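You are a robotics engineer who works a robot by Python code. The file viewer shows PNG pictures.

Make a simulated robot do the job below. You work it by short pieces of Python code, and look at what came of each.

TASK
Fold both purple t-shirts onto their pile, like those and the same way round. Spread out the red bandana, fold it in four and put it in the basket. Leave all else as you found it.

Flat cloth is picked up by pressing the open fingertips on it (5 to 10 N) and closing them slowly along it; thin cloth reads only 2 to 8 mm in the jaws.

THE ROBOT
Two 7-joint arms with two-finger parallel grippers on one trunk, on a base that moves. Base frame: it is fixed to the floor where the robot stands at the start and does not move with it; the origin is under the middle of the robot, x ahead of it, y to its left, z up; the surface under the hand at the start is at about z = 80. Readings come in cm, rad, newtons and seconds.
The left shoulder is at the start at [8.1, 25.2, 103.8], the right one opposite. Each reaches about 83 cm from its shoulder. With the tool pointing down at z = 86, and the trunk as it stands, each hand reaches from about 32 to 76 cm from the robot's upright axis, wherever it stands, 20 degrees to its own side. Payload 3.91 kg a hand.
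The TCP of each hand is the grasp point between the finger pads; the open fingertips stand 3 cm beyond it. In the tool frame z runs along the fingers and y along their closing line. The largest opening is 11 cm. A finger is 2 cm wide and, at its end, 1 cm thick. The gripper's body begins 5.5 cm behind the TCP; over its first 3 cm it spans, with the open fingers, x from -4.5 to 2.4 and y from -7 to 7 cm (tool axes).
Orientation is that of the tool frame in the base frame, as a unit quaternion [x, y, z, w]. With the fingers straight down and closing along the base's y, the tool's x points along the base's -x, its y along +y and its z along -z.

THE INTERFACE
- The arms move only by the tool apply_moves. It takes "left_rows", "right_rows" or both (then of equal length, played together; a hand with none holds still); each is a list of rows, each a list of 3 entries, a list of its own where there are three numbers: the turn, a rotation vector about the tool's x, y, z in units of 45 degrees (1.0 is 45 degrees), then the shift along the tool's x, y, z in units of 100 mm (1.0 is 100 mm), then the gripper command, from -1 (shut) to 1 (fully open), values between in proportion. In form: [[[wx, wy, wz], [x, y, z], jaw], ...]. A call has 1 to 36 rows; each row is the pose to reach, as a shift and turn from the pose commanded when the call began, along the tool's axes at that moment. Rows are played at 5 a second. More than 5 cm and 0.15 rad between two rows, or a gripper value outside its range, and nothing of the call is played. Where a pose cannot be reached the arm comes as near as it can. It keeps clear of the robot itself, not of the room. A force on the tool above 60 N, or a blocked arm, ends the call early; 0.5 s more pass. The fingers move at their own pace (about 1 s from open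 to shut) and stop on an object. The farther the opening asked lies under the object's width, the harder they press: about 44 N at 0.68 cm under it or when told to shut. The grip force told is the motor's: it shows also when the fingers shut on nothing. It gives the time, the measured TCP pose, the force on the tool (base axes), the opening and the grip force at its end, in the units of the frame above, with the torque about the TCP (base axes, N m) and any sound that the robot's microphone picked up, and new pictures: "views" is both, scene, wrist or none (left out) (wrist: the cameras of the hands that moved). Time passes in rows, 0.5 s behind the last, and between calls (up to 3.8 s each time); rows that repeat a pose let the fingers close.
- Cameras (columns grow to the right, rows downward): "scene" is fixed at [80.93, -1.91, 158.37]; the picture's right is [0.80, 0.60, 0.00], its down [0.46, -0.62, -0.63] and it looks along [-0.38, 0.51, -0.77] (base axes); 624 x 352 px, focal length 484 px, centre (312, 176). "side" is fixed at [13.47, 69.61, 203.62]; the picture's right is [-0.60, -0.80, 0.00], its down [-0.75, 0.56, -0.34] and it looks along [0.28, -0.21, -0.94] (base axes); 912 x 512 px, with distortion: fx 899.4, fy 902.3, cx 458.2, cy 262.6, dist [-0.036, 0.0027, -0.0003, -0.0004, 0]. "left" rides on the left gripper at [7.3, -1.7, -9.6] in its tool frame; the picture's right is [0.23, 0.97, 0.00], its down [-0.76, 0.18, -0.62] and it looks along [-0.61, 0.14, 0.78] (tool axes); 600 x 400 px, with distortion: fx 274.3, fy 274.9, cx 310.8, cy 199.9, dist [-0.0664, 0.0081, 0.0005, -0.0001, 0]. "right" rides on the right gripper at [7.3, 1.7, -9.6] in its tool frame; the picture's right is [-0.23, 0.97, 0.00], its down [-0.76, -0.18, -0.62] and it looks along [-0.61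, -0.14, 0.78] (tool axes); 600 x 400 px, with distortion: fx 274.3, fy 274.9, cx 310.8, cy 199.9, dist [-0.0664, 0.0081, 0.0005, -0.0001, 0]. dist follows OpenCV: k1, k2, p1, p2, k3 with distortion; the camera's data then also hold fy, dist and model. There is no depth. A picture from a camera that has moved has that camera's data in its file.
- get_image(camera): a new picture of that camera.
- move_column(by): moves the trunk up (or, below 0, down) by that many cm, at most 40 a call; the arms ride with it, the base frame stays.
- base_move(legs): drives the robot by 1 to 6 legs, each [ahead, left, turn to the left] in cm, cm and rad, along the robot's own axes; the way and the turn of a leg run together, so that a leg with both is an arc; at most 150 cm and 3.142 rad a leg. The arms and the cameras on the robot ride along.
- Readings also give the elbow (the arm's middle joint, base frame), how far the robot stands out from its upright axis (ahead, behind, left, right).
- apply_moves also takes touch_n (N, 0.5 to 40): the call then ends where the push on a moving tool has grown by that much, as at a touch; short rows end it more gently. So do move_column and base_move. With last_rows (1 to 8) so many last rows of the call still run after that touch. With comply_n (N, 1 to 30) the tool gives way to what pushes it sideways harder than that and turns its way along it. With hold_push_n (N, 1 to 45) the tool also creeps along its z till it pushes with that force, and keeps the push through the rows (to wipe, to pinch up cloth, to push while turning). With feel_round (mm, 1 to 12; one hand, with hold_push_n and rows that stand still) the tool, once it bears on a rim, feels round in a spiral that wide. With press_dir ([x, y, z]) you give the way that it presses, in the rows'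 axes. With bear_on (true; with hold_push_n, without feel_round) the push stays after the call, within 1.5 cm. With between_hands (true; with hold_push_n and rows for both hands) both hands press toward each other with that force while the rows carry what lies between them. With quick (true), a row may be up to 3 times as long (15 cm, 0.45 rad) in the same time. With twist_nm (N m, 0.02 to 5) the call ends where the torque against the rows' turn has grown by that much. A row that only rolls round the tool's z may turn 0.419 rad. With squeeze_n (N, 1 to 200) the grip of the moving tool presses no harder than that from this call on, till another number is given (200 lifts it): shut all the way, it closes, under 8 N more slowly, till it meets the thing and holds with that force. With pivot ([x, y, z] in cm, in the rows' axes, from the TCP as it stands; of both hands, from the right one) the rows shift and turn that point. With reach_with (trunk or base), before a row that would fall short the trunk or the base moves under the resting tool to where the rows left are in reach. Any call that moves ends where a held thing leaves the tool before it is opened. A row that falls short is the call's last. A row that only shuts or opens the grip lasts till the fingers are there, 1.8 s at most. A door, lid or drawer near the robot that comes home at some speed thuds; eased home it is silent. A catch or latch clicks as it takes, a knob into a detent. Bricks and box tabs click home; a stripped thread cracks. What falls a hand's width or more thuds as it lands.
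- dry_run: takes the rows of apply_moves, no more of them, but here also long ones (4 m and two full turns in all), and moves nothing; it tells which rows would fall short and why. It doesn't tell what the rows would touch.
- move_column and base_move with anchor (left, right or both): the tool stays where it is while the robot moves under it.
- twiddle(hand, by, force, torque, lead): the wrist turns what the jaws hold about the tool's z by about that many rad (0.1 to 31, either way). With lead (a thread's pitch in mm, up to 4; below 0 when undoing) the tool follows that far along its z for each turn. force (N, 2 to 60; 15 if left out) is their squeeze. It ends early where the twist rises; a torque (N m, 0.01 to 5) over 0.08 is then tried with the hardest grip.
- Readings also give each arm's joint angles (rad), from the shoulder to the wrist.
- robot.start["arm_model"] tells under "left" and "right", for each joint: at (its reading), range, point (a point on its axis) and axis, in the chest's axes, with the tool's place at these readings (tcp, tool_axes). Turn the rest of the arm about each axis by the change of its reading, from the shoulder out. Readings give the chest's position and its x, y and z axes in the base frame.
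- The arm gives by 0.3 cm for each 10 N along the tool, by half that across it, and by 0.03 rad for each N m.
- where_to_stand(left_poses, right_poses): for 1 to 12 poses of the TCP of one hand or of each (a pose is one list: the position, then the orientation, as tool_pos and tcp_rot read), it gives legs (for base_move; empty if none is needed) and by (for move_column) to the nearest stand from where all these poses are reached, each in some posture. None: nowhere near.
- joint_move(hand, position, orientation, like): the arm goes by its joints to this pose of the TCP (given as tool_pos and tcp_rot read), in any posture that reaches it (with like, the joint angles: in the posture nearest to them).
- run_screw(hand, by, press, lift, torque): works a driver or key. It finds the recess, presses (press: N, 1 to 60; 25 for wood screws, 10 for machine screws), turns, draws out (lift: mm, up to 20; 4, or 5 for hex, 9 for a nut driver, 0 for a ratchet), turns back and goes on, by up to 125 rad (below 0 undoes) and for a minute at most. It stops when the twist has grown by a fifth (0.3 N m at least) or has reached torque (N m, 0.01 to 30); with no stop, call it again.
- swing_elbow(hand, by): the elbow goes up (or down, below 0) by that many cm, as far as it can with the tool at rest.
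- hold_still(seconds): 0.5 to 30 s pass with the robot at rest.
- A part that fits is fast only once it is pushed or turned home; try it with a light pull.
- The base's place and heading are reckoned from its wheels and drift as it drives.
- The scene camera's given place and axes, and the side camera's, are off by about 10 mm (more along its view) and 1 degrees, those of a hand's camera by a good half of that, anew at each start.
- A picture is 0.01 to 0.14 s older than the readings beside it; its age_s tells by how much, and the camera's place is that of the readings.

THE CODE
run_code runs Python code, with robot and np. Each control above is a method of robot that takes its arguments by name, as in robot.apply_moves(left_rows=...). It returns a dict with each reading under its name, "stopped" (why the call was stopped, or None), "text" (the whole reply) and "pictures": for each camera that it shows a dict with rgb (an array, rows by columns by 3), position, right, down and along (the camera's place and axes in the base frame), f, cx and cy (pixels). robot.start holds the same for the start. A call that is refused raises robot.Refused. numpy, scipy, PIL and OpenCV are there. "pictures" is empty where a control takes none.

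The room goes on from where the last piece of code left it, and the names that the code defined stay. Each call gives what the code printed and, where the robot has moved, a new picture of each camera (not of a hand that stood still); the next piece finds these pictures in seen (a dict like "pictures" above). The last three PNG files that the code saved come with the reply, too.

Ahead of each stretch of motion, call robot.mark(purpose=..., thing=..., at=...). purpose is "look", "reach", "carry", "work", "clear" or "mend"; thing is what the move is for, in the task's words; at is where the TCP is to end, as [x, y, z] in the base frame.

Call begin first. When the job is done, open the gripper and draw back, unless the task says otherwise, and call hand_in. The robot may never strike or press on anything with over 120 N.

Request:
begin()

```text
The code runs in /workdir/runs/start0.
time_s: 0.0
left_tool_pos: [33.21, 49.87, 106.27]
left_tcp_rot: [-0.002, 1.0, 0.0, -0.001]
left_force: [0.0, 0.0, 0.0]
left_moment: [0.0, 0.0, 0.0]
left_gripper_width: 10.99
left_grip_force: 0.0
left_joint angles: [1.049, 2.143, -0.202, 1.937, 2.161, -1.665, 0.204]
left_elbow: [2.89, 53.49, 120.8]
right_tool_pos: [42.71, 7.9, 100.98]
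right_tcp_rot: [0.002, 1.0, 0.001, -0.001]
right_force: [0.0, 0.0, 0.0]
right_moment: [0.0, 0.0, 0.0]
right_gripper_width: 10.99
right_grip_force: 0.0
right_joint angles: [2.498, 0.005, -1.457, 1.518, 1.908, -1.695, 1.557]
right_elbow: [39.39, -22.4, 115.21]
trunk travel left (down, up): [-29.9, 21.5]
robot x, y, heading: [-0.16, -0.14, -0.002]
stands out: [48.0, 32.0, 61.0, 31.0]
chest position: [6.43, -0.0, 104.88]
chest axes: [[0.8322, 0.0, -0.5544], [0.0, 1.0, 0.0], [0.5544, 0.0, 0.8322]]
at 0 s; pictures: scene, right, left, side
```

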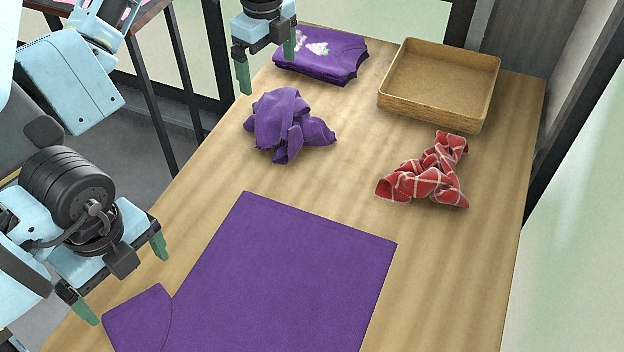

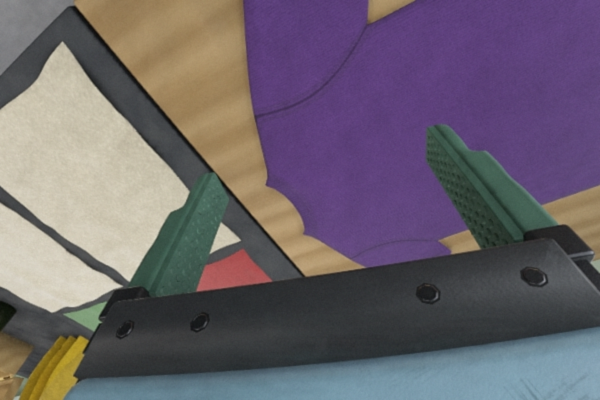

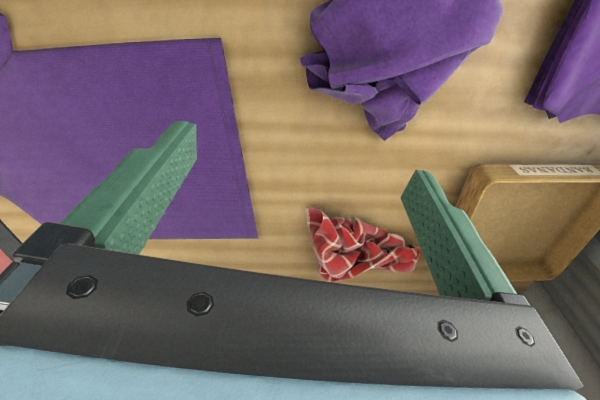

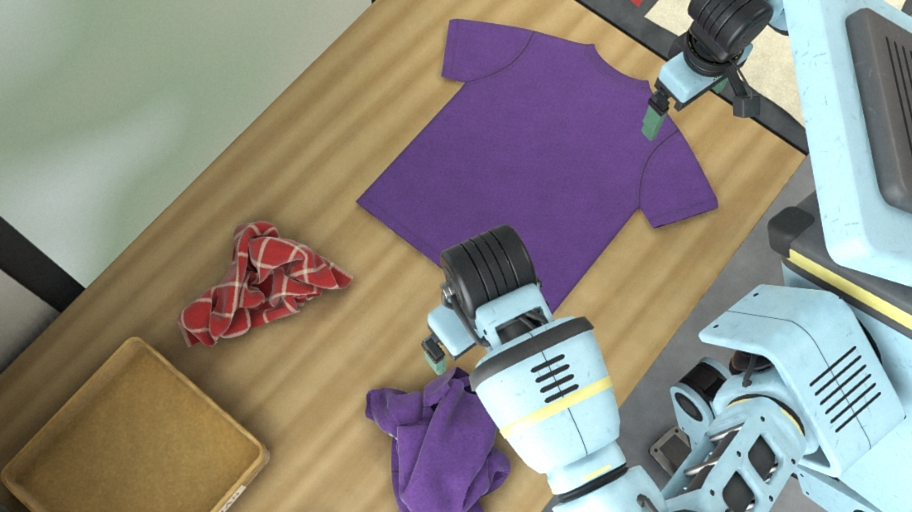

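```python
import numpy as np, cv2
from PIL import Image
print(robot.start.keys())
for k,v in robot.start['pictures'].items():
    print(k,{a:b for a,b in v.items() if a!='rgb'})
print(robot.start['arm_model'])
print(robot.start['text'])
def save(name,rgb,scale=1,crop=None):
    im=rgb
    if crop is not None:
        x0,y0,x1,y1=crop; im=im[y0:y1,x0:x1]
    im=cv2.resize(im,None,fx=scale,fy=scale,interpolation=cv2.INTER_CUBIC)
    Image.fromarray(im).save(name)
P=robot.start['pictures']
save('a.png',P['scene']['rgb'],2.5)
save('b.png',P['scene']['rgb'],7,(255,10,400,110))
save('c.png',P['left']['rgb'],2.5)
```

```text
dict_keys(['stopped', 'text', 'time_s', 'left_tool_pos', 'left_tcp_rot', 'left_force', 'left_moment', 'left_gripper_width', 'left_grip_force', 'left_joint angles', 'left_elbow', 'right_tool_pos', 'right_tcp_rot', 'right_force', 'right_moment', 'right_gripper_width', 'right_grip_force', 'right_joint angles', 'right_elbow', 'trunk travel left (down, up)', 'robot x, y, heading', 'stands out', 'chest position', 'chest axes', 'pictures', 'arm_model'])
scene {'position': array([ 80.93,  -1.91, 158.37]), 'right': array([0.799 , 0.6013, 0.    ]), 'down': array([ 0.4647, -0.6175, -0.6346]), 'along': array([-0.3816,  0.5071, -0.7728]), 'f': 483.6, 'cx': 312.0, 'cy': 176.0, 'age_s': 0.044}
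right {'position': array([ 35.38,   9.69, 110.51]), 'right': array([2.319e-01, 9.727e-01, 7.000e-04]), 'down': array([ 0.7621, -0.1821,  0.6212]), 'along': array([ 0.6045, -0.1435, -0.7836]), 'f': 274.3, 'cx': 310.8, 'cy': 199.9, 'fy': 274.9, 'dist': array([-0.0664,  0.0081,  0.0005, -0.0001,  0.    ]), 'model': 'radial', 'age_s': 0.048}
left {'position': array([ 26.09,  48.16, 115.77]), 'right': array([-0.2296,  0.9733,  0.0011]), 'down': array([0.7627, 0.1793, 0.6215]), 'along': array([ 0.6046,  0.1435, -0.7835]), 'f': 274.3, 'cx': 310.8, 'cy': 199.9, 'fy': 274.9, 'dist': array([-0.0664,  0.0081,  0.0005, -0.0001,  0.    ]), 'model': 'radial', 'age_s': 0.046}
side {'position': array([ 13.47,  69.61, 203.62]), 'right': array([-0.5975, -0.8018,  0.    ]), 'down': array([-0.7527,  0.5609, -0.3448]), 'along': array([ 0.2765, -0.206 , -0.9387]), 'f': 899.4, 'cx': 458.2, 'cy': 262.6, 'fy': 902.3, 'dist': array([-0.036 ,  0.0027, -0.0003, -0.0004,  0.    ]), 'model': 'radial', 'age_s': 0.046}
{'left': {'at': [1.04894, 2.14309, -0.20263, 1.93679, 2.16142, -1.66539, 0.20455], 'range': [[-1.15192, 2.96706], [-0.40143, 2.56563], [-2.56563, 2.56563], [0.03491, 2.51327], [-2.86234, 2.86234], [-2.00713, 2.00713], [-3.00197, 3.00197]], 'point': [[2.0, 18.2, 0.0], [2.0, 25.2, 0.0], [-2.69, 33.59, 2.7], [-11.72, 53.5, 11.28], [-4.87, 54.02, 18.93], [11.02, 49.86, 31.83], [14.06, 49.86, 27.24]], 'axis': [[0.0, -1.0, 0.0], [0.4985, 0.0, 0.8669], [0.4694, -0.8407, -0.27], [0.6136, 0.5305, -0.5849], [-0.7609, 0.1991, -0.6176], [-0.1663, -0.9798, -0.111], [-0.5526, -0.0007, 0.8335]], 'slides': [False, False, False, False, False, False, False], 'tcp': [21.52, 49.87, 15.99], 'tool_axes': [[-0.8334, -0.0033, -0.5526], [-0.0031, 1.0, -0.0013], [0.5526, 0.0007, -0.8335]]}, 'right': {'at': [2.49757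, 0.00593, -1.45805, 1.51844, 1.90817, -1.69506, 1.55736], 'range': [[-1.15192, 2.96706], [-0.40143, 2.56563], [-2.56563, 2.56563], [0.03491, 2.51327], [-2.86234, 2.86234], [-2.00713, 2.00713], [-3.00197, 3.00197]], 'point': [[2.0, -18.2, 0.0], [2.0, -25.2, 0.0], [7.99, -25.26, 7.98], [21.72, -22.42, 26.83], [22.99, -12.84, 30.34], [21.85, 7.88, 32.72], [24.89, 7.89, 28.14]], 'axis': [[0.0, -1.0, 0.0], [0.7997, 0.0, -0.6004], [0.6004, -0.0059, 0.7997], [-0.795, -0.1126, 0.596], [-0.0549, 0.992, 0.1141], [0.8332, -0.0174, 0.5527], [0.5528, 0.0015, -0.8333]], 'slides': [False, False, False, False, False, False, False], 'tcp': [32.35, 7.91, 16.89], 'tool_axes': [[-0.8333, 0.0039, -0.5528], [0.0024, 1.0, 0.0034], [0.5528, 0.0015, -0.8333]]}}
time_s: 0.0
left_tool_pos: [33.21, 49.87, 106.27]
left_tcp_rot: [-0.002, 1.0, 0.0, -0.001]
left_force: [0.0, 0.0, 0.0]
left_moment: [0.0, 0.0, 0.0]
left_gripper_width: 10.99
left_grip_force: 0.0
left_joint angles: [1.049, 2.143, -0.202, 1.937, 2.161, -1.665, 0.204]
left_elbow: [2.89, 53.49, 120.8]
right_tool_pos: [42.71, 7.9, 100.98]
right_tcp_rot: [0.002, 1.0, 0.001, -0.001]
right_force: [0.0, 0.0, 0.0]
right_moment: [0.0, 0.0, 0.0]
right_gripper_width: 10.99
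right_grip_force: 0.0
right_joint angles: [2.498, 0.005, -1.457, 1.518, 1.908, -1.695, 1.557]
right_elbow: [39.39, -22.4, 115.21]
trunk travel left (down, up): [-29.9, 21.5]
robot x, y, heading: [-0.16, -0.14, -0.002]
stands out: [48.0, 32.0, 61.0, 31.0]
chest position: [6.43, -0.0, 104.88]
chest axes: [[0.8322, 0.0, -0.5544], [0.0, 1.0, 0.0], [0.5544, 0.0, 0.8322]]
at 0 s; pictures: a.png, b.png, c.png
```

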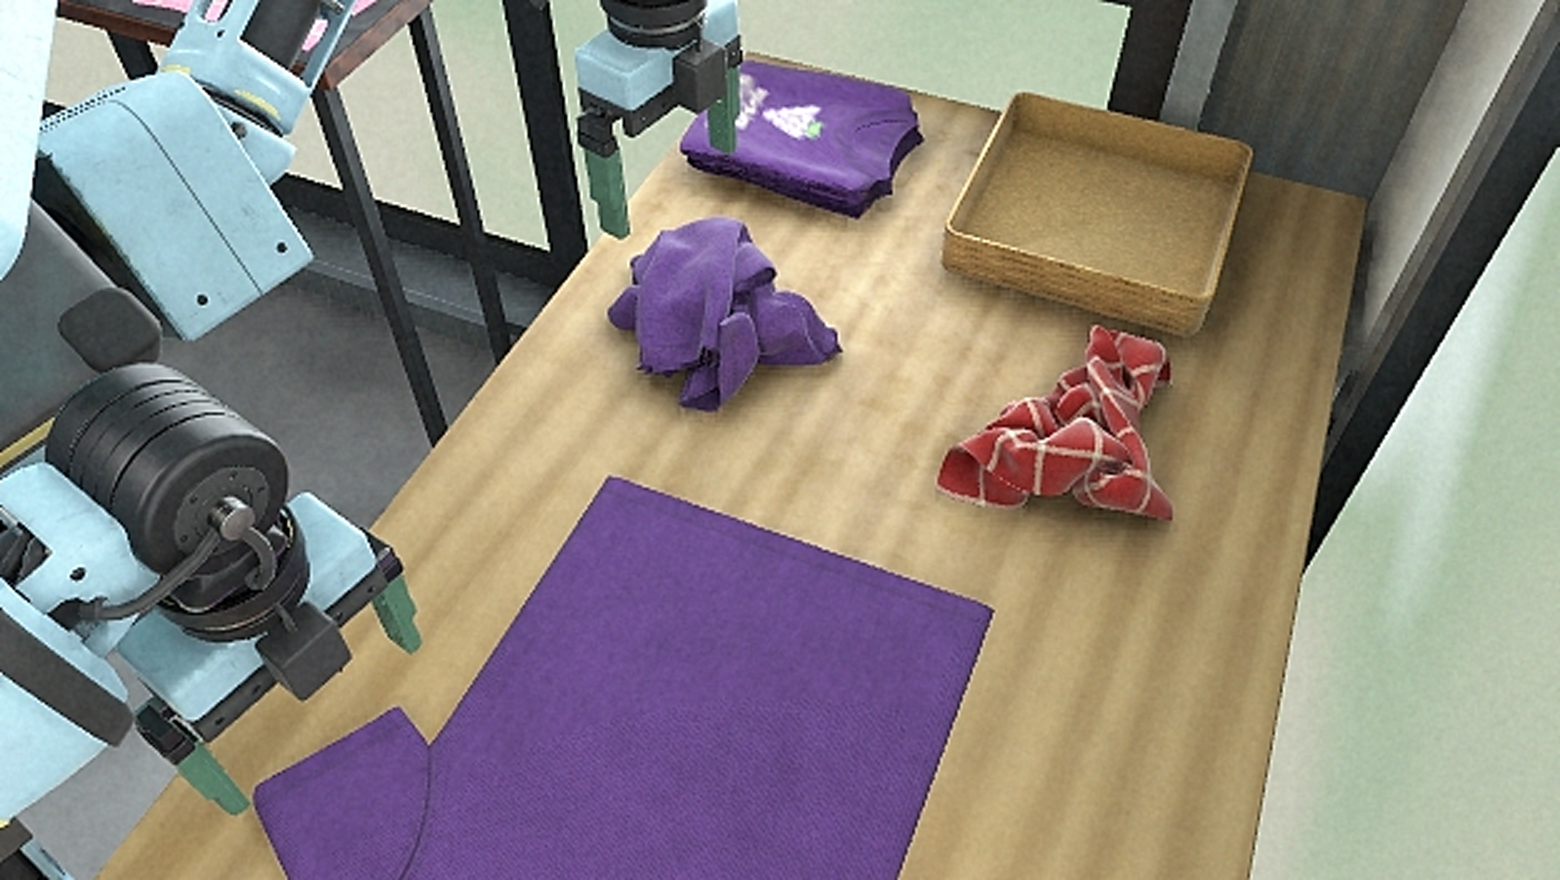

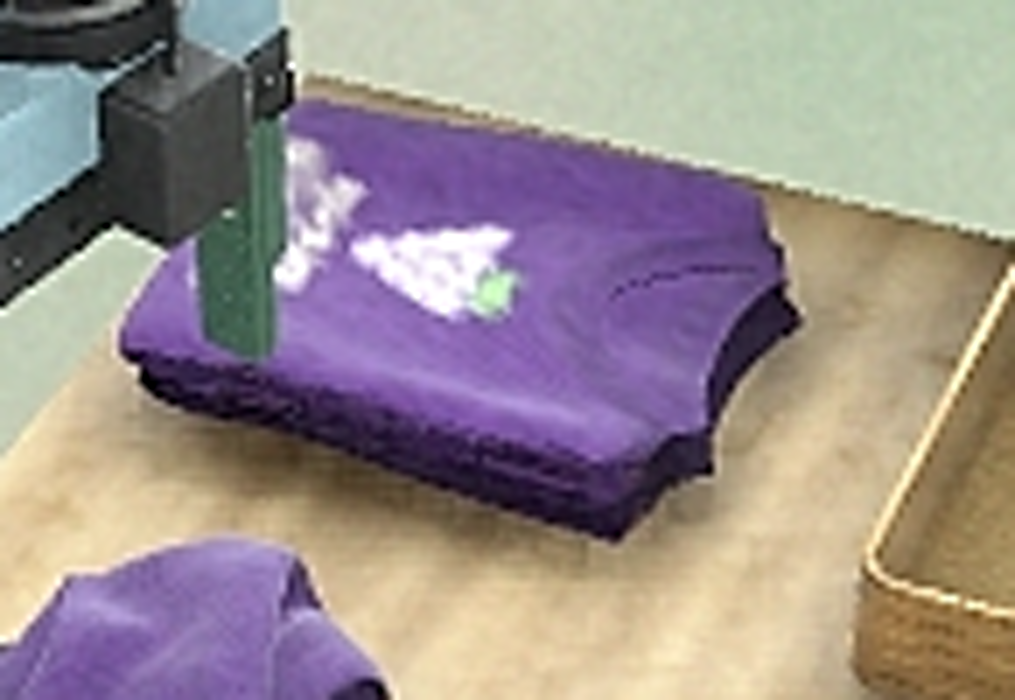

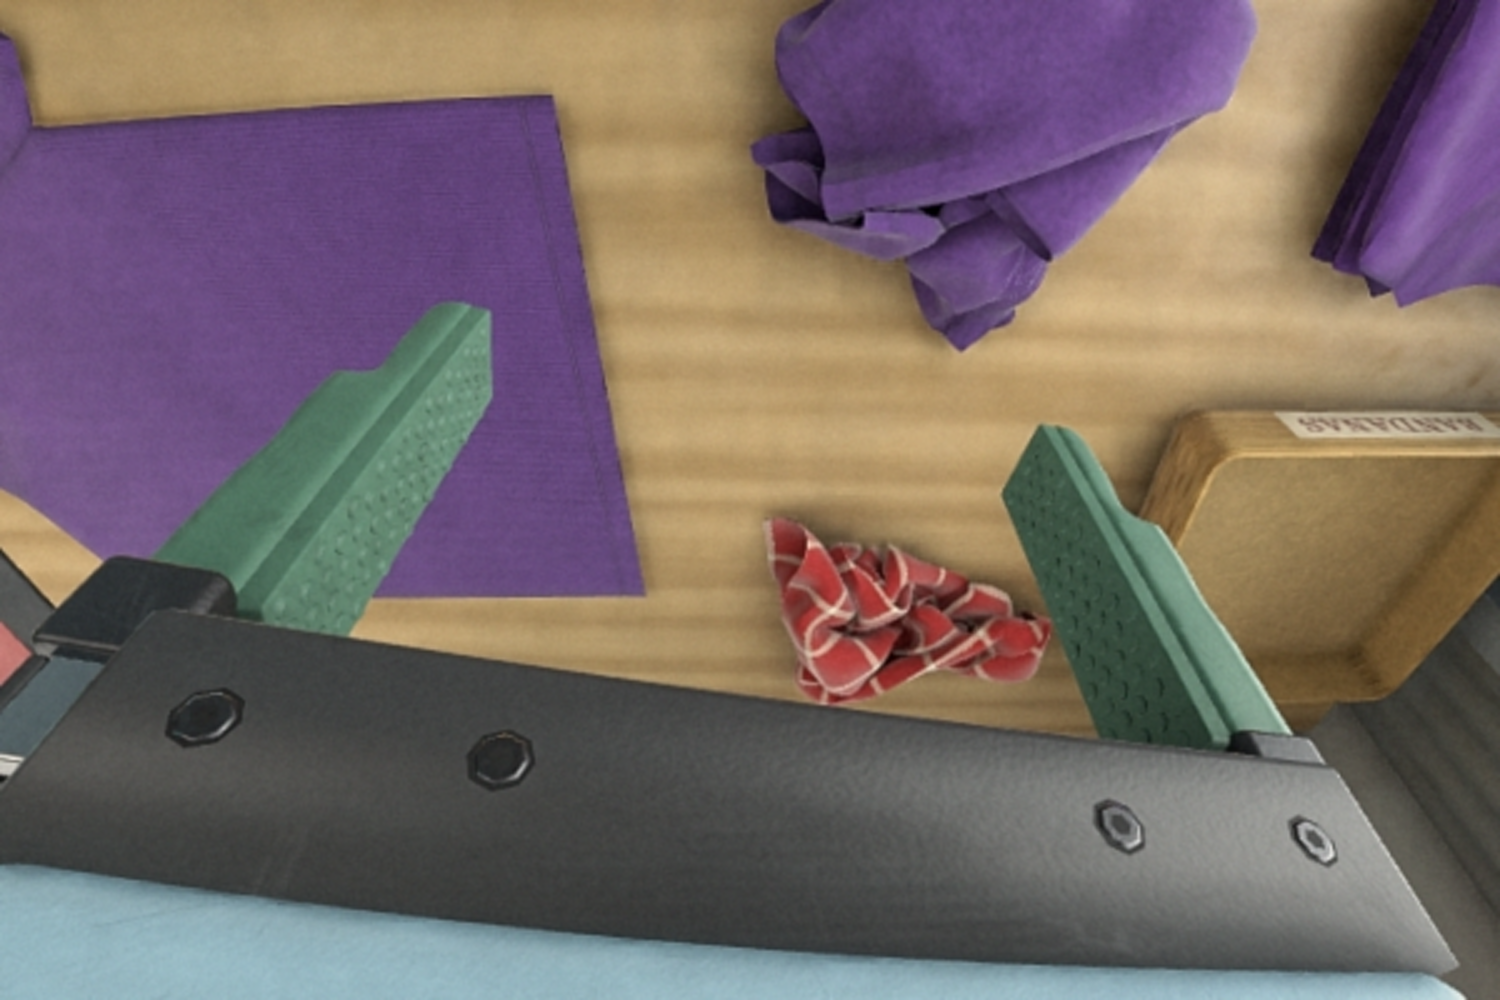

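```python
from scipy.spatial.transform import Rotation as R
def proj(c,pts):
    pts=np.asarray(pts,float); d=pts-np.asarray(c['position'])
    x=d@np.asarray(c['right']); y=d@np.asarray(c['down']); z=d@np.asarray(c['along'])
    z=np.where(z<1e-3,1e-3,z)
    x=x/z;y=y/z
    if 'dist' in c:
        k1,k2,p1,p2,k3=c['dist']; r2=x*x+y*y
        r2c=np.minimum(r2,4)
        s=1+k1*r2c+k2*r2c**2+k3*r2c**3
        x,y=x*s+2*p1*x*y+p2*(r2+2*x*x), y*s+p1*(r2+2*y*y)+2*p2*x*y
    return np.stack([c['f']*x+c['cx'],c.get('fy',c['f'])*y+c['cy']],-1)
def ray(c,u,v):
    K=np.array([[c['f'],0,c['cx']],[0,c.get('fy',c['f']),c['cy']],[0,0,1]])
    D=np.array(c.get('dist',np.zeros(5)),float)
    x,y=cv2.undistortPointsIter(np.array([[[u,v]]],float),K,D,None,None,(3,50,1e-9))[0,0]
    d=x*np.asarray(c['right'])+y*np.asarray(c['down'])+np.asarray(c['along'])
    return d/np.linalg.norm(d)
def back(c,u,v,z=80):
    d=ray(c,u,v);p=np.asarray(c['position']);return p+d*(z-p[2])/d[2]
def tri(obs):
    A=np.zeros((3,3));b=np.zeros(3)
    for c,u,v in obs:
        d=ray(c,u,v);M=np.eye(3)-np.outer(d,d);A+=M;b+=M@np.asarray(c['position'])
    p=np.linalg.solve(A,b)
    return p,[np.linalg.norm(np.cross(p-np.asarray(c['position']),ray(c,u,v))) for c,u,v in obs]
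def top(c,name=None,z=80,xr=(10,100),yr=(-35,115),s=8,grid=10):
    # picture: up = +x, left = +y
    xs=np.arange(xr[1],xr[0],-1/s);ys=np.arange(yr[1],yr[0],-1/s)
    X,Y=np.meshgrid(xs,ys,indexing='ij')
    uv=proj(c,np.stack([X,Y,np.full_like(X,z)],-1)).astype(np.float32)
    im=cv2.remap(c['rgb'],uv[...,0],uv[...,1],cv2.INTER_CUBIC)
    if grid:
        ov=im.copy()
        for x in range(int(np.ceil(xr[0]/grid)*grid),int(xr[1])+1,grid):
            r=int(round((xr[1]-x)*s));cv2.line(ov,(0,r),(im.shape[1],r),(255,255,255),1)
        for y in range(int(np.ceil(yr[0]/grid)*grid),int(yr[1])+1,grid):
            r=int(round((yr[1]-y)*s));cv2.line(ov,(r,0),(r,im.shape[0]),(255,255,255),1)
        im=cv2.addWeighted(im,.7,ov,.3,0)
        for x in range(int(np.ceil(xr[0]/grid)*grid),int(xr[1])+1,grid):
            r=int(round((xr[1]-x)*s));cv2.putText(im,str(x),(2,r-2),0,.45,(0,255,255),1)
        for y in range(int(np.ceil(yr[0]/grid)*grid),int(yr[1])+1,grid):
            r=int(round((yr[1]-y)*s));cv2.putText(im,str(y),(r+2,12),0,.45,(0,255,255),1)
    if name: Image.fromarray(im).save(name)
    return im
top(P['scene'],'a.png',s=9);top(P['side'],'b.png',s=9);top(P['left'],'c.png',s=9)
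```

```text
at 0 s; pictures: a.png, b.png, c.png
```

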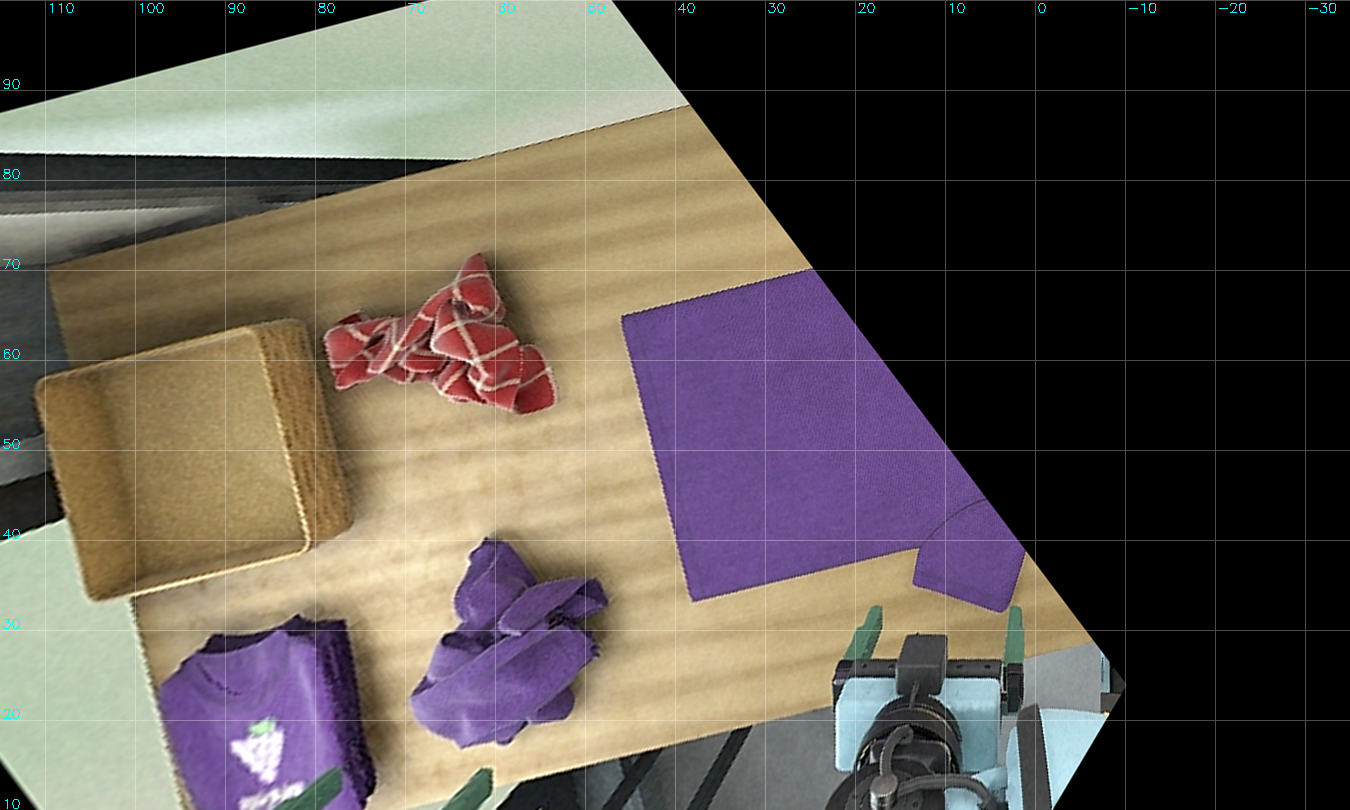

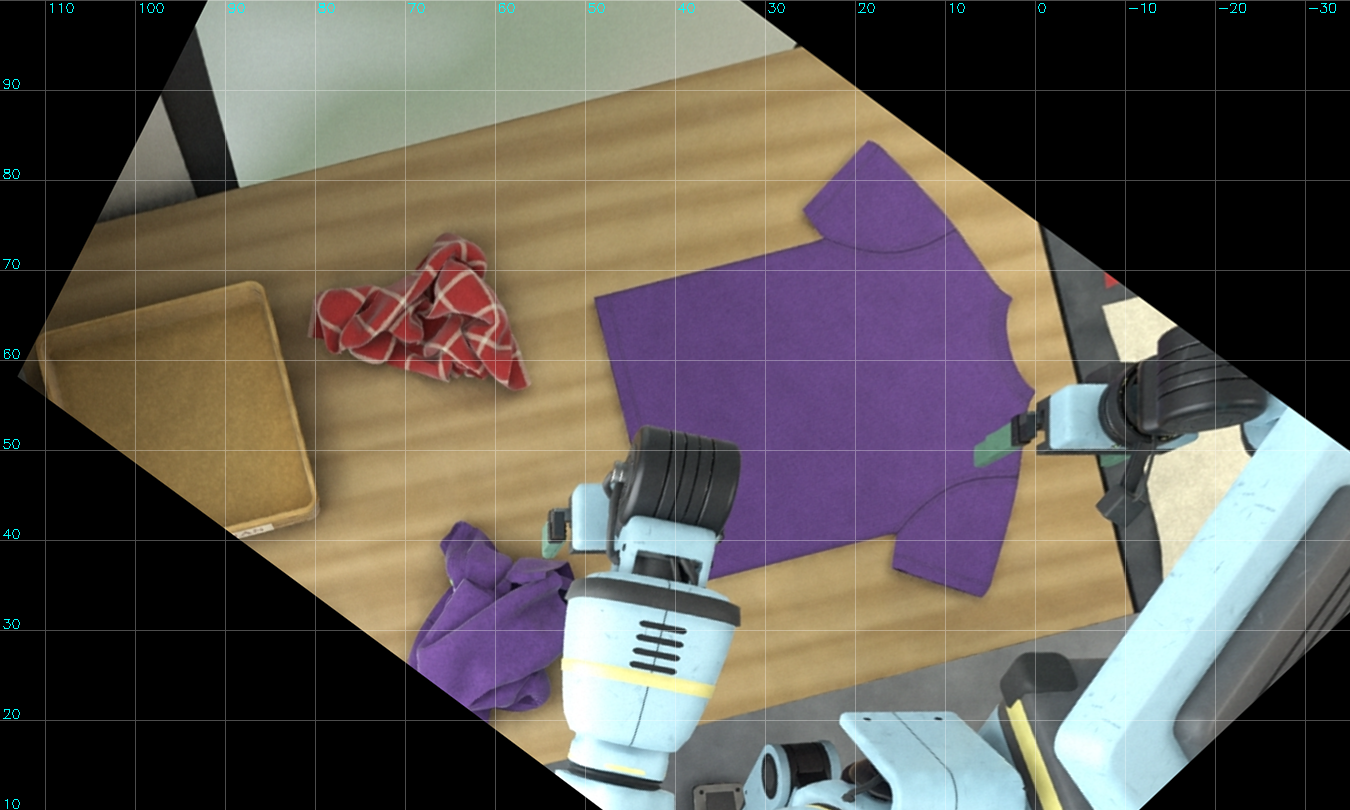

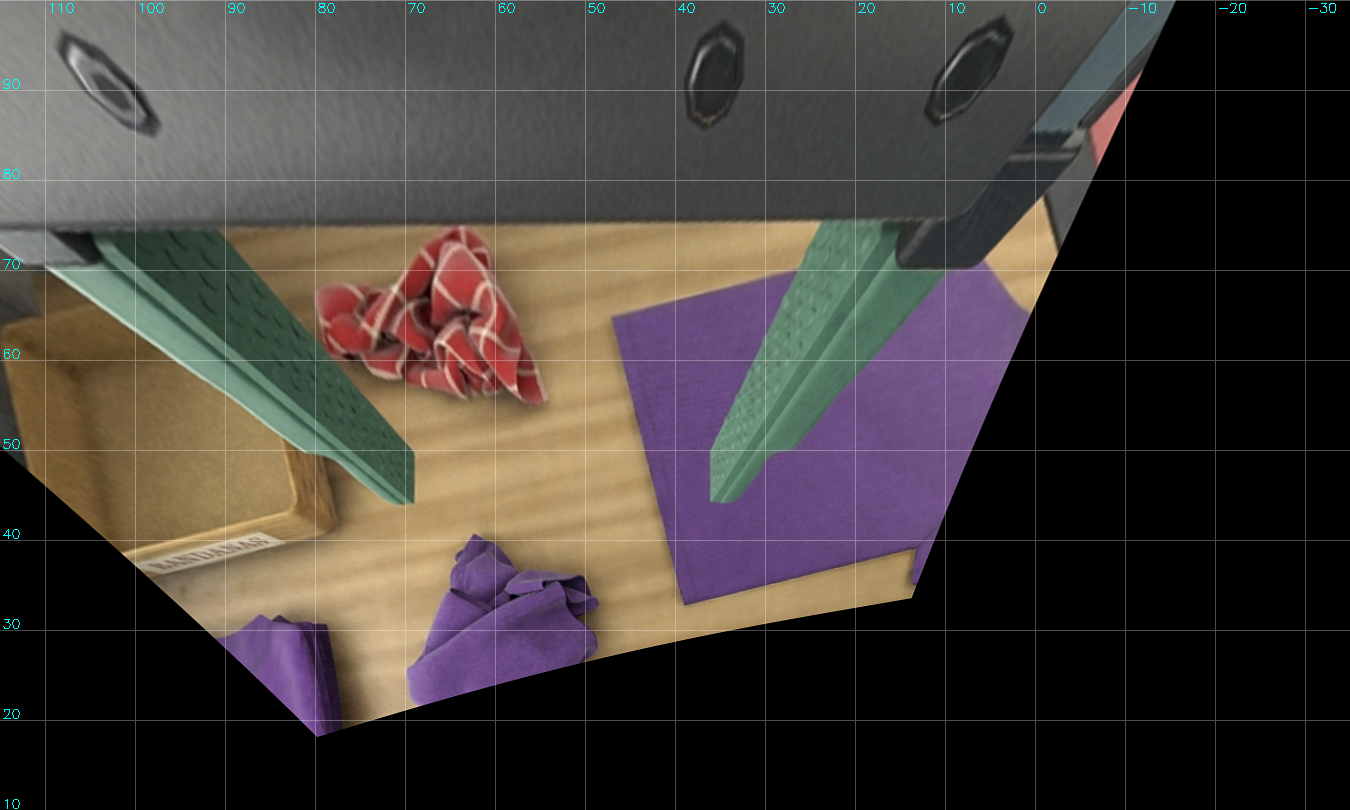

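```python
def zoomgrid(rgb,pts,name,r=12,k=12,cols=5):
    tiles=[]
    pad=cv2.copyMakeBorder(rgb,r+2,r+2,r+2,r+2,cv2.BORDER_CONSTANT)
    for (u,v) in pts:
        M=np.array([[k,0,-(u-r)*k],[0,k,-(v-r)*k]],float)
        t=cv2.warpAffine(rgb,M,(2*r*k,2*r*k),flags=cv2.INTER_CUBIC)
        c=r*k
        cv2.line(t,(c-30,c),(c-8,c),(255,255,0),1);cv2.line(t,(c+8,c),(c+30,c),(255,255,0),1)
        cv2.line(t,(c,c-30),(c,c-8),(255,255,0),1);cv2.line(t,(c,c+8),(c,c+30),(255,255,0),1)
        cv2.putText(t,f"{u:.1f},{v:.1f}",(3,14),0,.5,(0,255,255),1)
        tiles.append(cv2.copyMakeBorder(t,1,1,1,1,cv2.BORDER_CONSTANT))
    while len(tiles)%cols: tiles.append(np.zeros_like(tiles[0]))
    im=np.vstack([np.hstack(tiles[i:i+cols]) for i in range(0,len(tiles),cols)])
    Image.fromarray(im).save(name)
zoomgrid(P['side']['rgb'],[(357,202),(450,19),(442,76),(466,82),(594,44),(648,81),(718,207),(654,228),(640,207),(806,156),(650,139),(439,373),(353,279),(135,337),(269,455)],'a.png')
zoomgrid(P['scene']['rgb'],[(244,190),(397,243),(159,282),(101,316),(172,298),(546,78),(247,94),(290,60),(164,260),(95,324),(468,208),(336,140),(343,86),(406,37),(500,59)],'b.png')
im=np.vstack([cv2.resize(P['right']['rgb'],None,fx=2,fy=2,interpolation=cv2.INTER_CUBIC)])
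Image.fromarray(im).save('c.png')
```

```text
at 0 s; pictures: a.png, b.png, c.png
```

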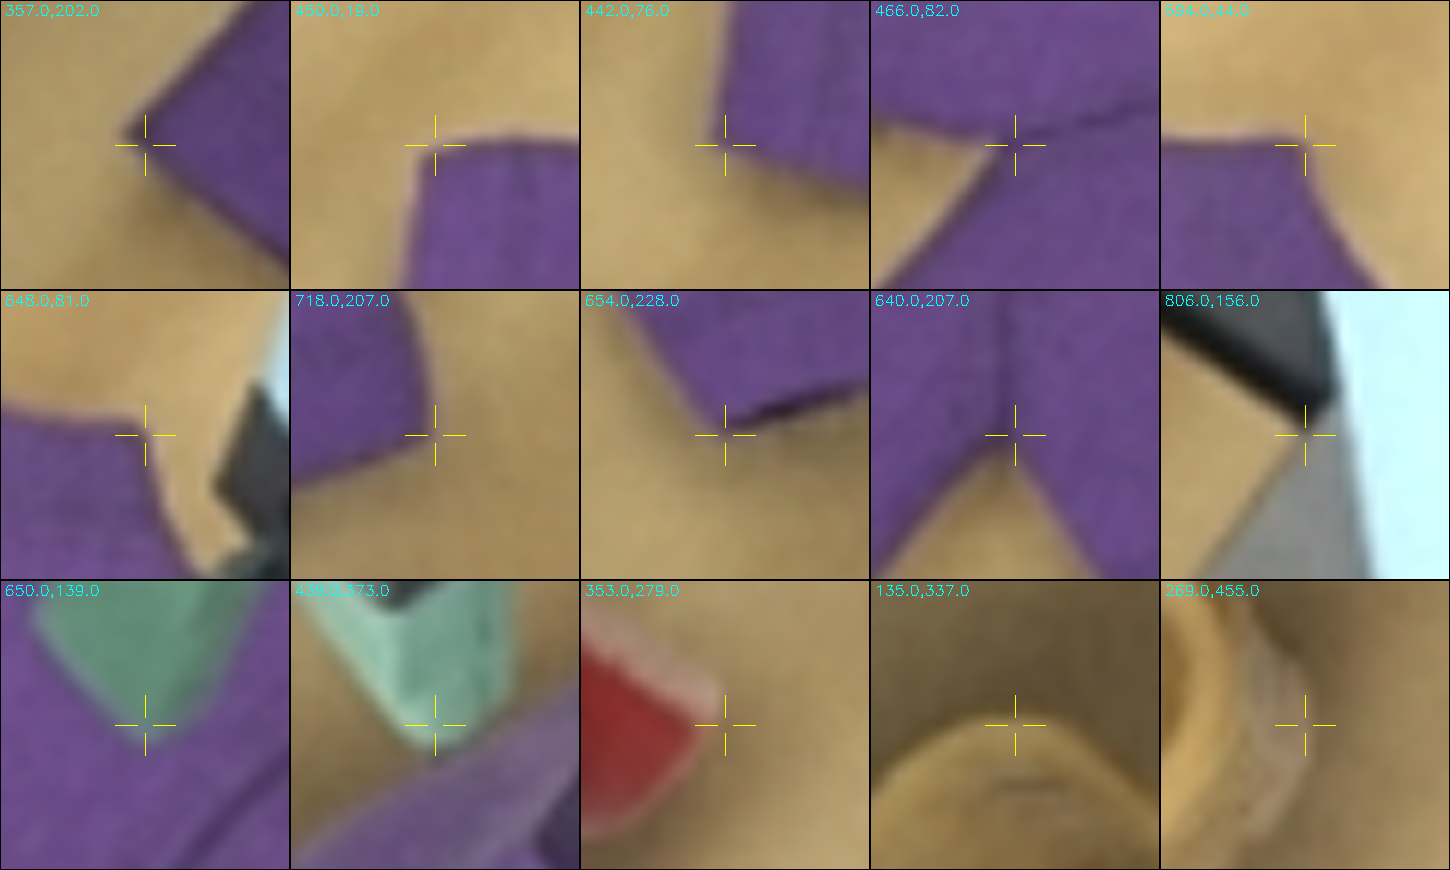

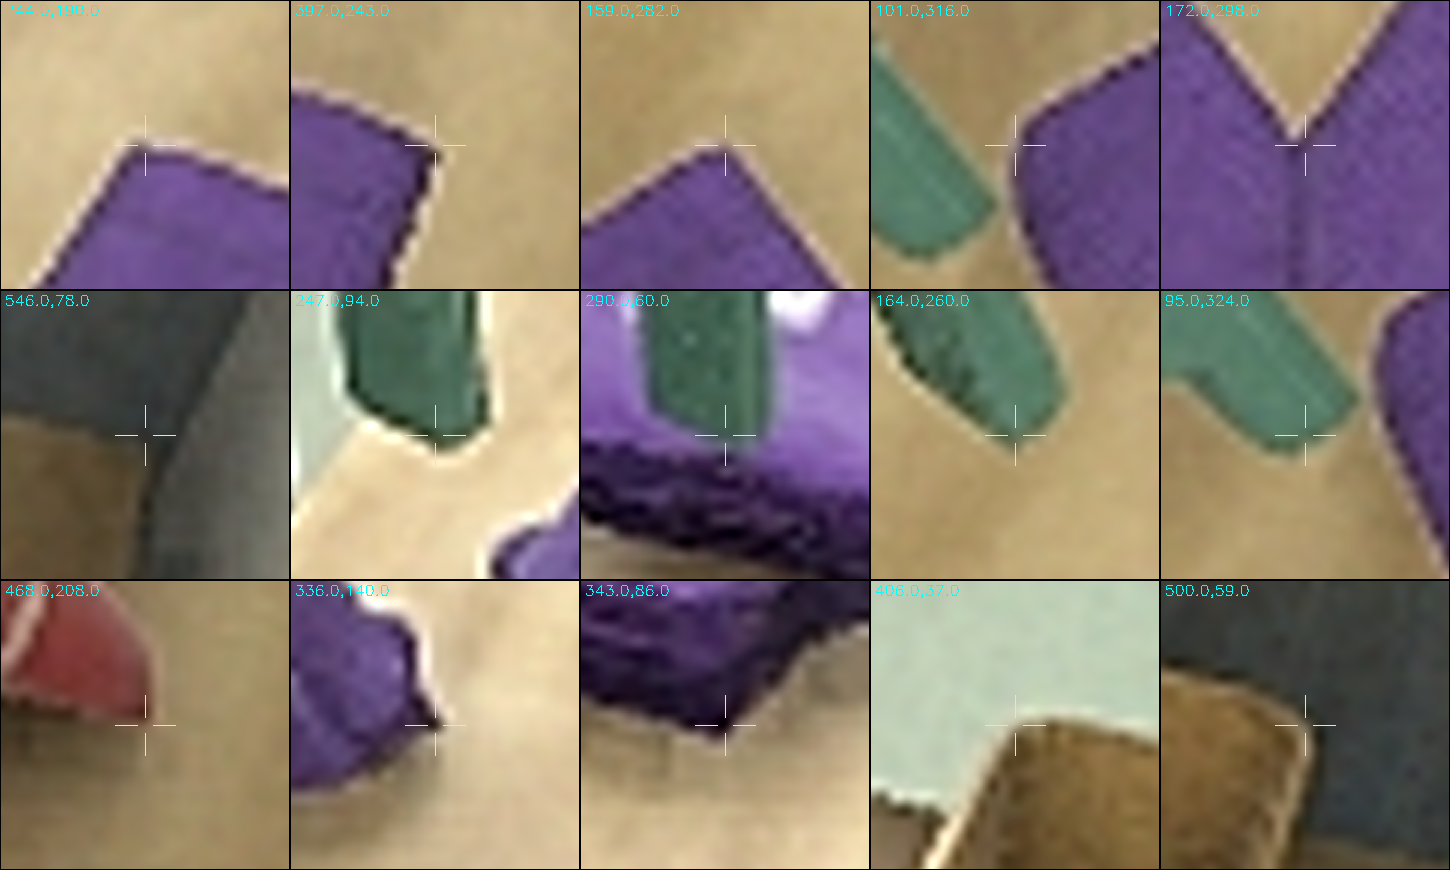

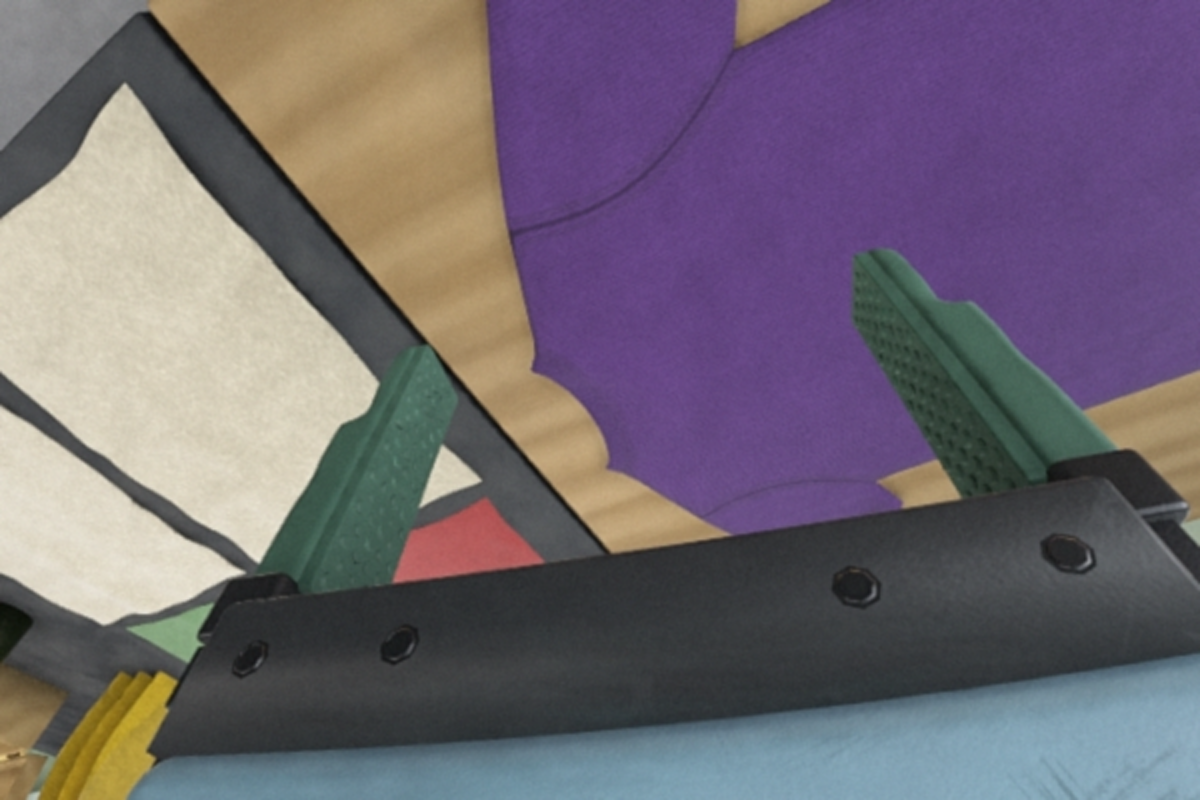

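```python
from scipy.optimize import least_squares
def toolT(r,h): return np.array(r[h+'_tool_pos'],float),R.from_quat(r[h+'_tcp_rot'])
for h in ['left','right']:
    p,Rt=toolT(robot.start,h)
    pts=np.array([[x,y,3] for y in(-5.5,5.5) for x in (1,-1)])
    print(h,proj(P[h],p+Rt.apply(pts)).round(1).tolist())
    for cam in ['scene','side']:
        pts2=np.array([[0,y,3] for y in(-6,6)])
        print('  ',cam,proj(P[cam],p+Rt.apply(pts2)).round(1).tolist())
zoomgrid(P['left']['rgb'],[(220.9,37.7),(258.1,238.1),(12.9,50.5),(196,124),(196.5,158),(416,170),(400.5,198),(305.5,207.5),(384.5,140),(524.5,101.5)],'a.png')
zoomgrid(P['right']['rgb'],[(367.3,23.8),(265.8,184.8),(303.8,233.3),(438.3,240.3),(73.8,4.8),(427,127.5),(426.5,159),(215,173.5),(228.5,200),(255,117)],'b.png')
```

```text
left [[204.2, 121.3], [204.3, 156.9], [415.5, 165.6], [400.0, 194.6]]
   scene [[251.1, 86.9], [293.7, 53.1]]
   side [[533.8, 308.1], [451.5, 368.7]]
right [[206.7, 169.1], [222.1, 197.6], [415.5, 125.2], [415.6, 160.2]]
   scene [[95.7, 315.2], [165.3, 251.4]]
   side [[730.2, 88.2], [663.5, 134.9]]
at 0 s; pictures: a.png, b.png
```

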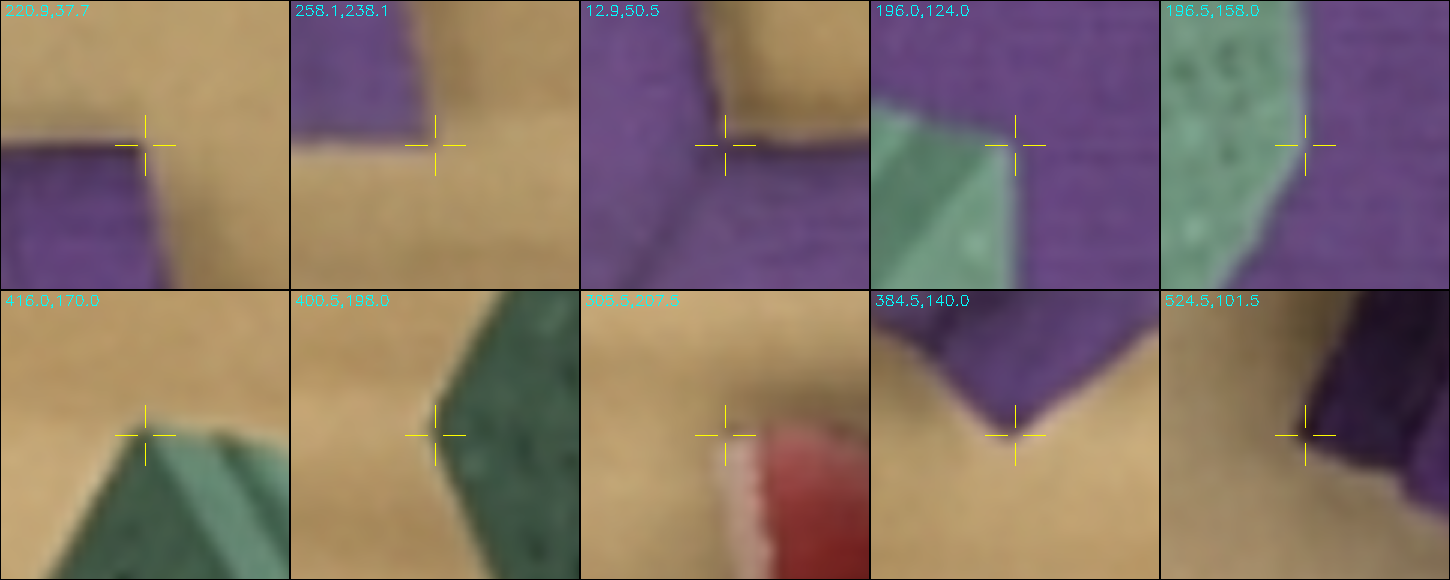

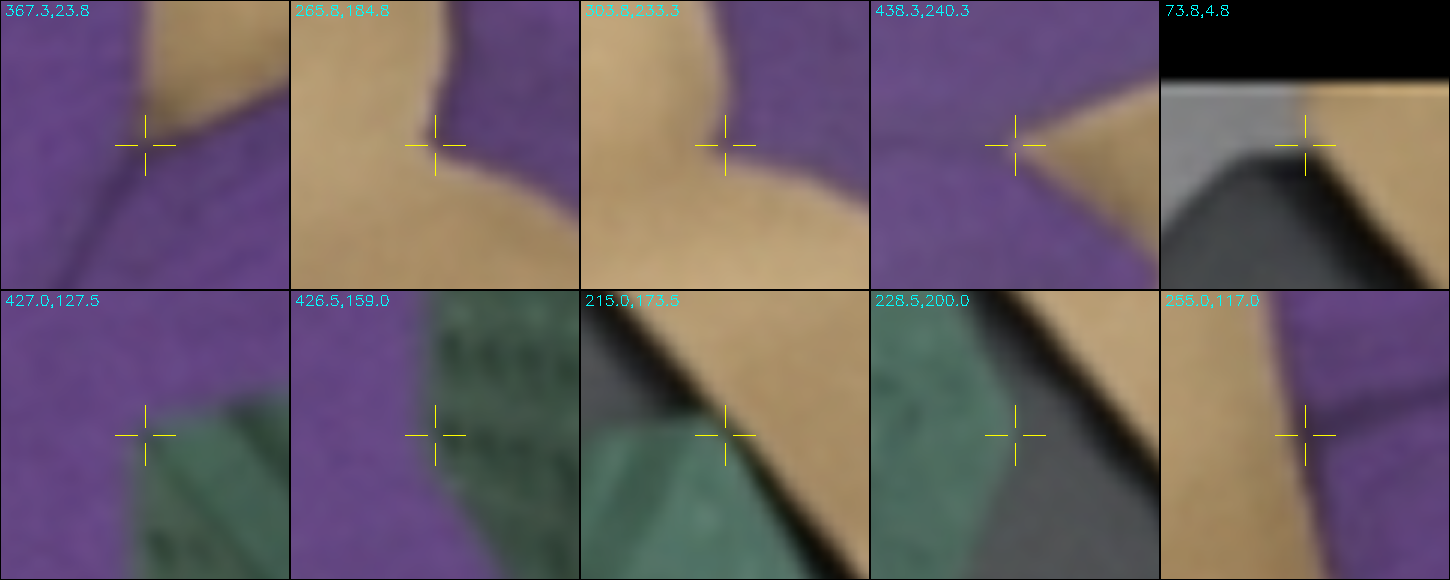

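```python
def corr(c,x):
    c=dict(c); M=np.stack([c['right'],c['down'],c['along']],1)
    U,_,Vt=np.linalg.svd(M);M=U@Vt
    M2=M@R.from_rotvec(x[:3]).as_matrix()
    c['position']=np.asarray(c['position'])+M@x[3:6]
    c['right'],c['down'],c['along']=M2.T
    return c
obs=[('side','hemFar',355.3,201),('side','armFar',464.8,82),('side','neckFar',593.5,43.5),('side','neckNear',647.7,80.2),('side','slNT',717.5,207),('side','slNL',653.6,227.7),('side','armNear',639,207.5),('side','tNR',806,155.7),('side','band',353,277),
('scene','hemNear',243.2,190),('scene','hemFar',397.3,243.7),('scene','slNL',158.8,281.8),('scene','slNT',101,315.5),('scene','armNear',171.3,298),('scene','cr',336.3,140),('scene','pile',342.8,87),
('left','hemNear',220.9,37.7),('left','hemFar',257.9,238.2),('left','armNear',12.7,50.3),('left','cr',384.3,140),('left','pile',524.2,101.8),('left','band',305.3,207.2),
('right','armNear',367.2,24),('right','neckNear',265.5,185),('right','neckFar',303.3,233.7),('right','armFar',438,240.4),('right','tNR',73.8,4.8)]
fix=[]
pL,RL=toolT(robot.start,'left');pR,RR=toolT(robot.start,'right')
for uv,pt in zip([(196,123.8),(196.3,158.5),(415.8,169.3),(400.2,197.7)],[(1,-5.5,3),(-1,-5.5,3),(1,5.5,3),(-1,5.5,3)]): fix.append(('left',pL+RL.apply(pt),uv,1.5))
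for uv,pt in zip([(214,172),(228.7,200),(426.4,127.2),(426,160.5)],[(1,-5.5,3),(-1,-5.5,3),(1,5.5,3),(-1,5.5,3)]): fix.append(('right',pR+RR.apply(pt),uv,1.5))
# fingertip outer/front corners in the fixed cameras
fix+= [('scene',pL+RL.apply((-1,-6.3,3)),(247.6,95.3),2),('scene',pL+RL.apply((-1,5.5,3)),(290.5,61),2),('scene',pR+RR.apply((-1,5.5,3)),(164,261),2),('scene',pR+RR.apply((-1,-6.3,3)),(93.5,325.5),2),
 ('side',pR+RR.apply((1,6.3,3)),(650,140.5),3),('side',pL+RL.apply((1,6.3,3)),(439,375),3)]
cams=['scene','side','left','right']; names=sorted({o[1] for o in obs})
x0=np.zeros(24+3*len(names)+1); x0[-1]=80
for i,n in enumerate(names):
    o=[o for o in obs if o[1]==n][0]; x0[24+3*i:27+3*i]=back(P[o[0]],o[2],o[3],80.3)
def res(x):
    C={c:corr(P[c],x[6*i:6*i+6]) for i,c in enumerate(cams)}; r=[]
    pt={n:x[24+3*i:27+3*i] for i,n in enumerate(names)}
    for c,n,u,v in obs: r+=list((proj(C[c],pt[n])-(u,v))/0.7)
    for c,p,uv,s in fix: r+=list((proj(C[c],p)-uv)/s)
    for i,c in enumerate(cams):
        k=1 if i<2 else .6
        r+=list(x[6*i:6*i+3]/(k*.015))+list(x[6*i+3:6*i+6]/(k*np.array([.8,.8,1.5])))
    for n in names:
        if n=='tNR': r.append((pt[n][2]-x[-1])/.05)
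        elif n in('cr','band','pile'): r.append((pt[n][2]-x[-1]-.6)/.8)
        else: r.append((pt[n][2]-x[-1]-.4)/.15)
    r.append((x[-1]-80)/.5)
    return np.array(r)
sol=least_squares(res,x0); x=sol.x
print(res(x).round(1)); CORR={c:x[6*i:6*i+6] for i,c in enumerate(cams)}
for c in cams: print(c,np.degrees(CORR[c][:3]).round(2),CORR[c][3:].round(2))
for i,n in enumerate(names): print(n,x[24+3*i:27+3*i].round(2))
print('table z',x[-1])
def cc(pics,k): return corr(pics[k],CORR[k])
a=top(cc(P,'scene'),z=80.2,s=9,xr=(0,100));b=top(cc(P,'side'),z=80.2,s=9,xr=(0,100))
Image.fromarray(cv2.addWeighted(a,.5,b,.5,0)).save('a.png')
```

```text
[ 0.   0.3  0.  -0.2  0.2  0.2  0.4 -0.  -0.   0.2 -0.5  0.8 -0.3 -0.4
 -0.1 -0.6  0.1 -0.2 -0.1 -0.5 -0.2 -0.1 -0.3  1.   0.   0.2  0.2 -0.7
  0.2 -0.  -0.2  0.1 -0.1  0.2 -0.2  0.6  0.1 -0.3 -0.1 -0.1  0.1  0.1
  0.2  0.  -0.4  0.1  0.3  0.1  0.1  0.4  0.1 -0.2  0.1 -0.3 -0.  -0.5
  0.5  0.8 -0.  -0.7 -0.3  0.  -0.2 -0.4  0.2 -0.  -0.  -0.4 -0.2  0.9
  1.  -0.3  0.5  0.1 -0.6  0.1  0.3 -0.2  0.7 -0.5  0.   0.2  0.4  0.2
  0.1  0.7 -0.3 -0.4 -0.   1.   0.1  0.3  0.3  0.4 -1.2 -0.2  0.1  0.4
 -0.7  0.5 -0.3 -0.2  0.4 -0.9 -0.3  0.2 -0.  -0.1 -0.3  0.4 -0.4 -0.4
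 -0.2 -0.2 -0.3  1.1  0.3 -0.1 -1. ]
scene [0.32 0.21 0.05] [ 0.56 -0.2  -0.61]
side [-0.02  0.86  0.05] [0.24 0.23 0.65]
left [-0.62 -0.12  0.07] [ 0.21 -0.35  0.48]
right [-0.13 -0.09  0.19] [-0.44 -0.16  0.2 ]
armFar [71.85 21.83 79.91]
armNear [39.19 13.89 79.9 ]
band [55.71 54.37 79.85]
cr [40.68 62.31 80.46]
hemFar [65.32 47.3  79.85]
hemNear [33.06 39.43 79.85]
neckFar [65.16  0.87 79.88]
neckNear [54.85 -1.73 79.89]
pile [31.06 78.85 79.85]
slNL [35.29 14.46 80.08]
slNT [32.09  4.35 79.95]
tNR [ 30.33 -12.98  79.51]
table z 79.51522870626316
at 0 s; pictures: a.png
```

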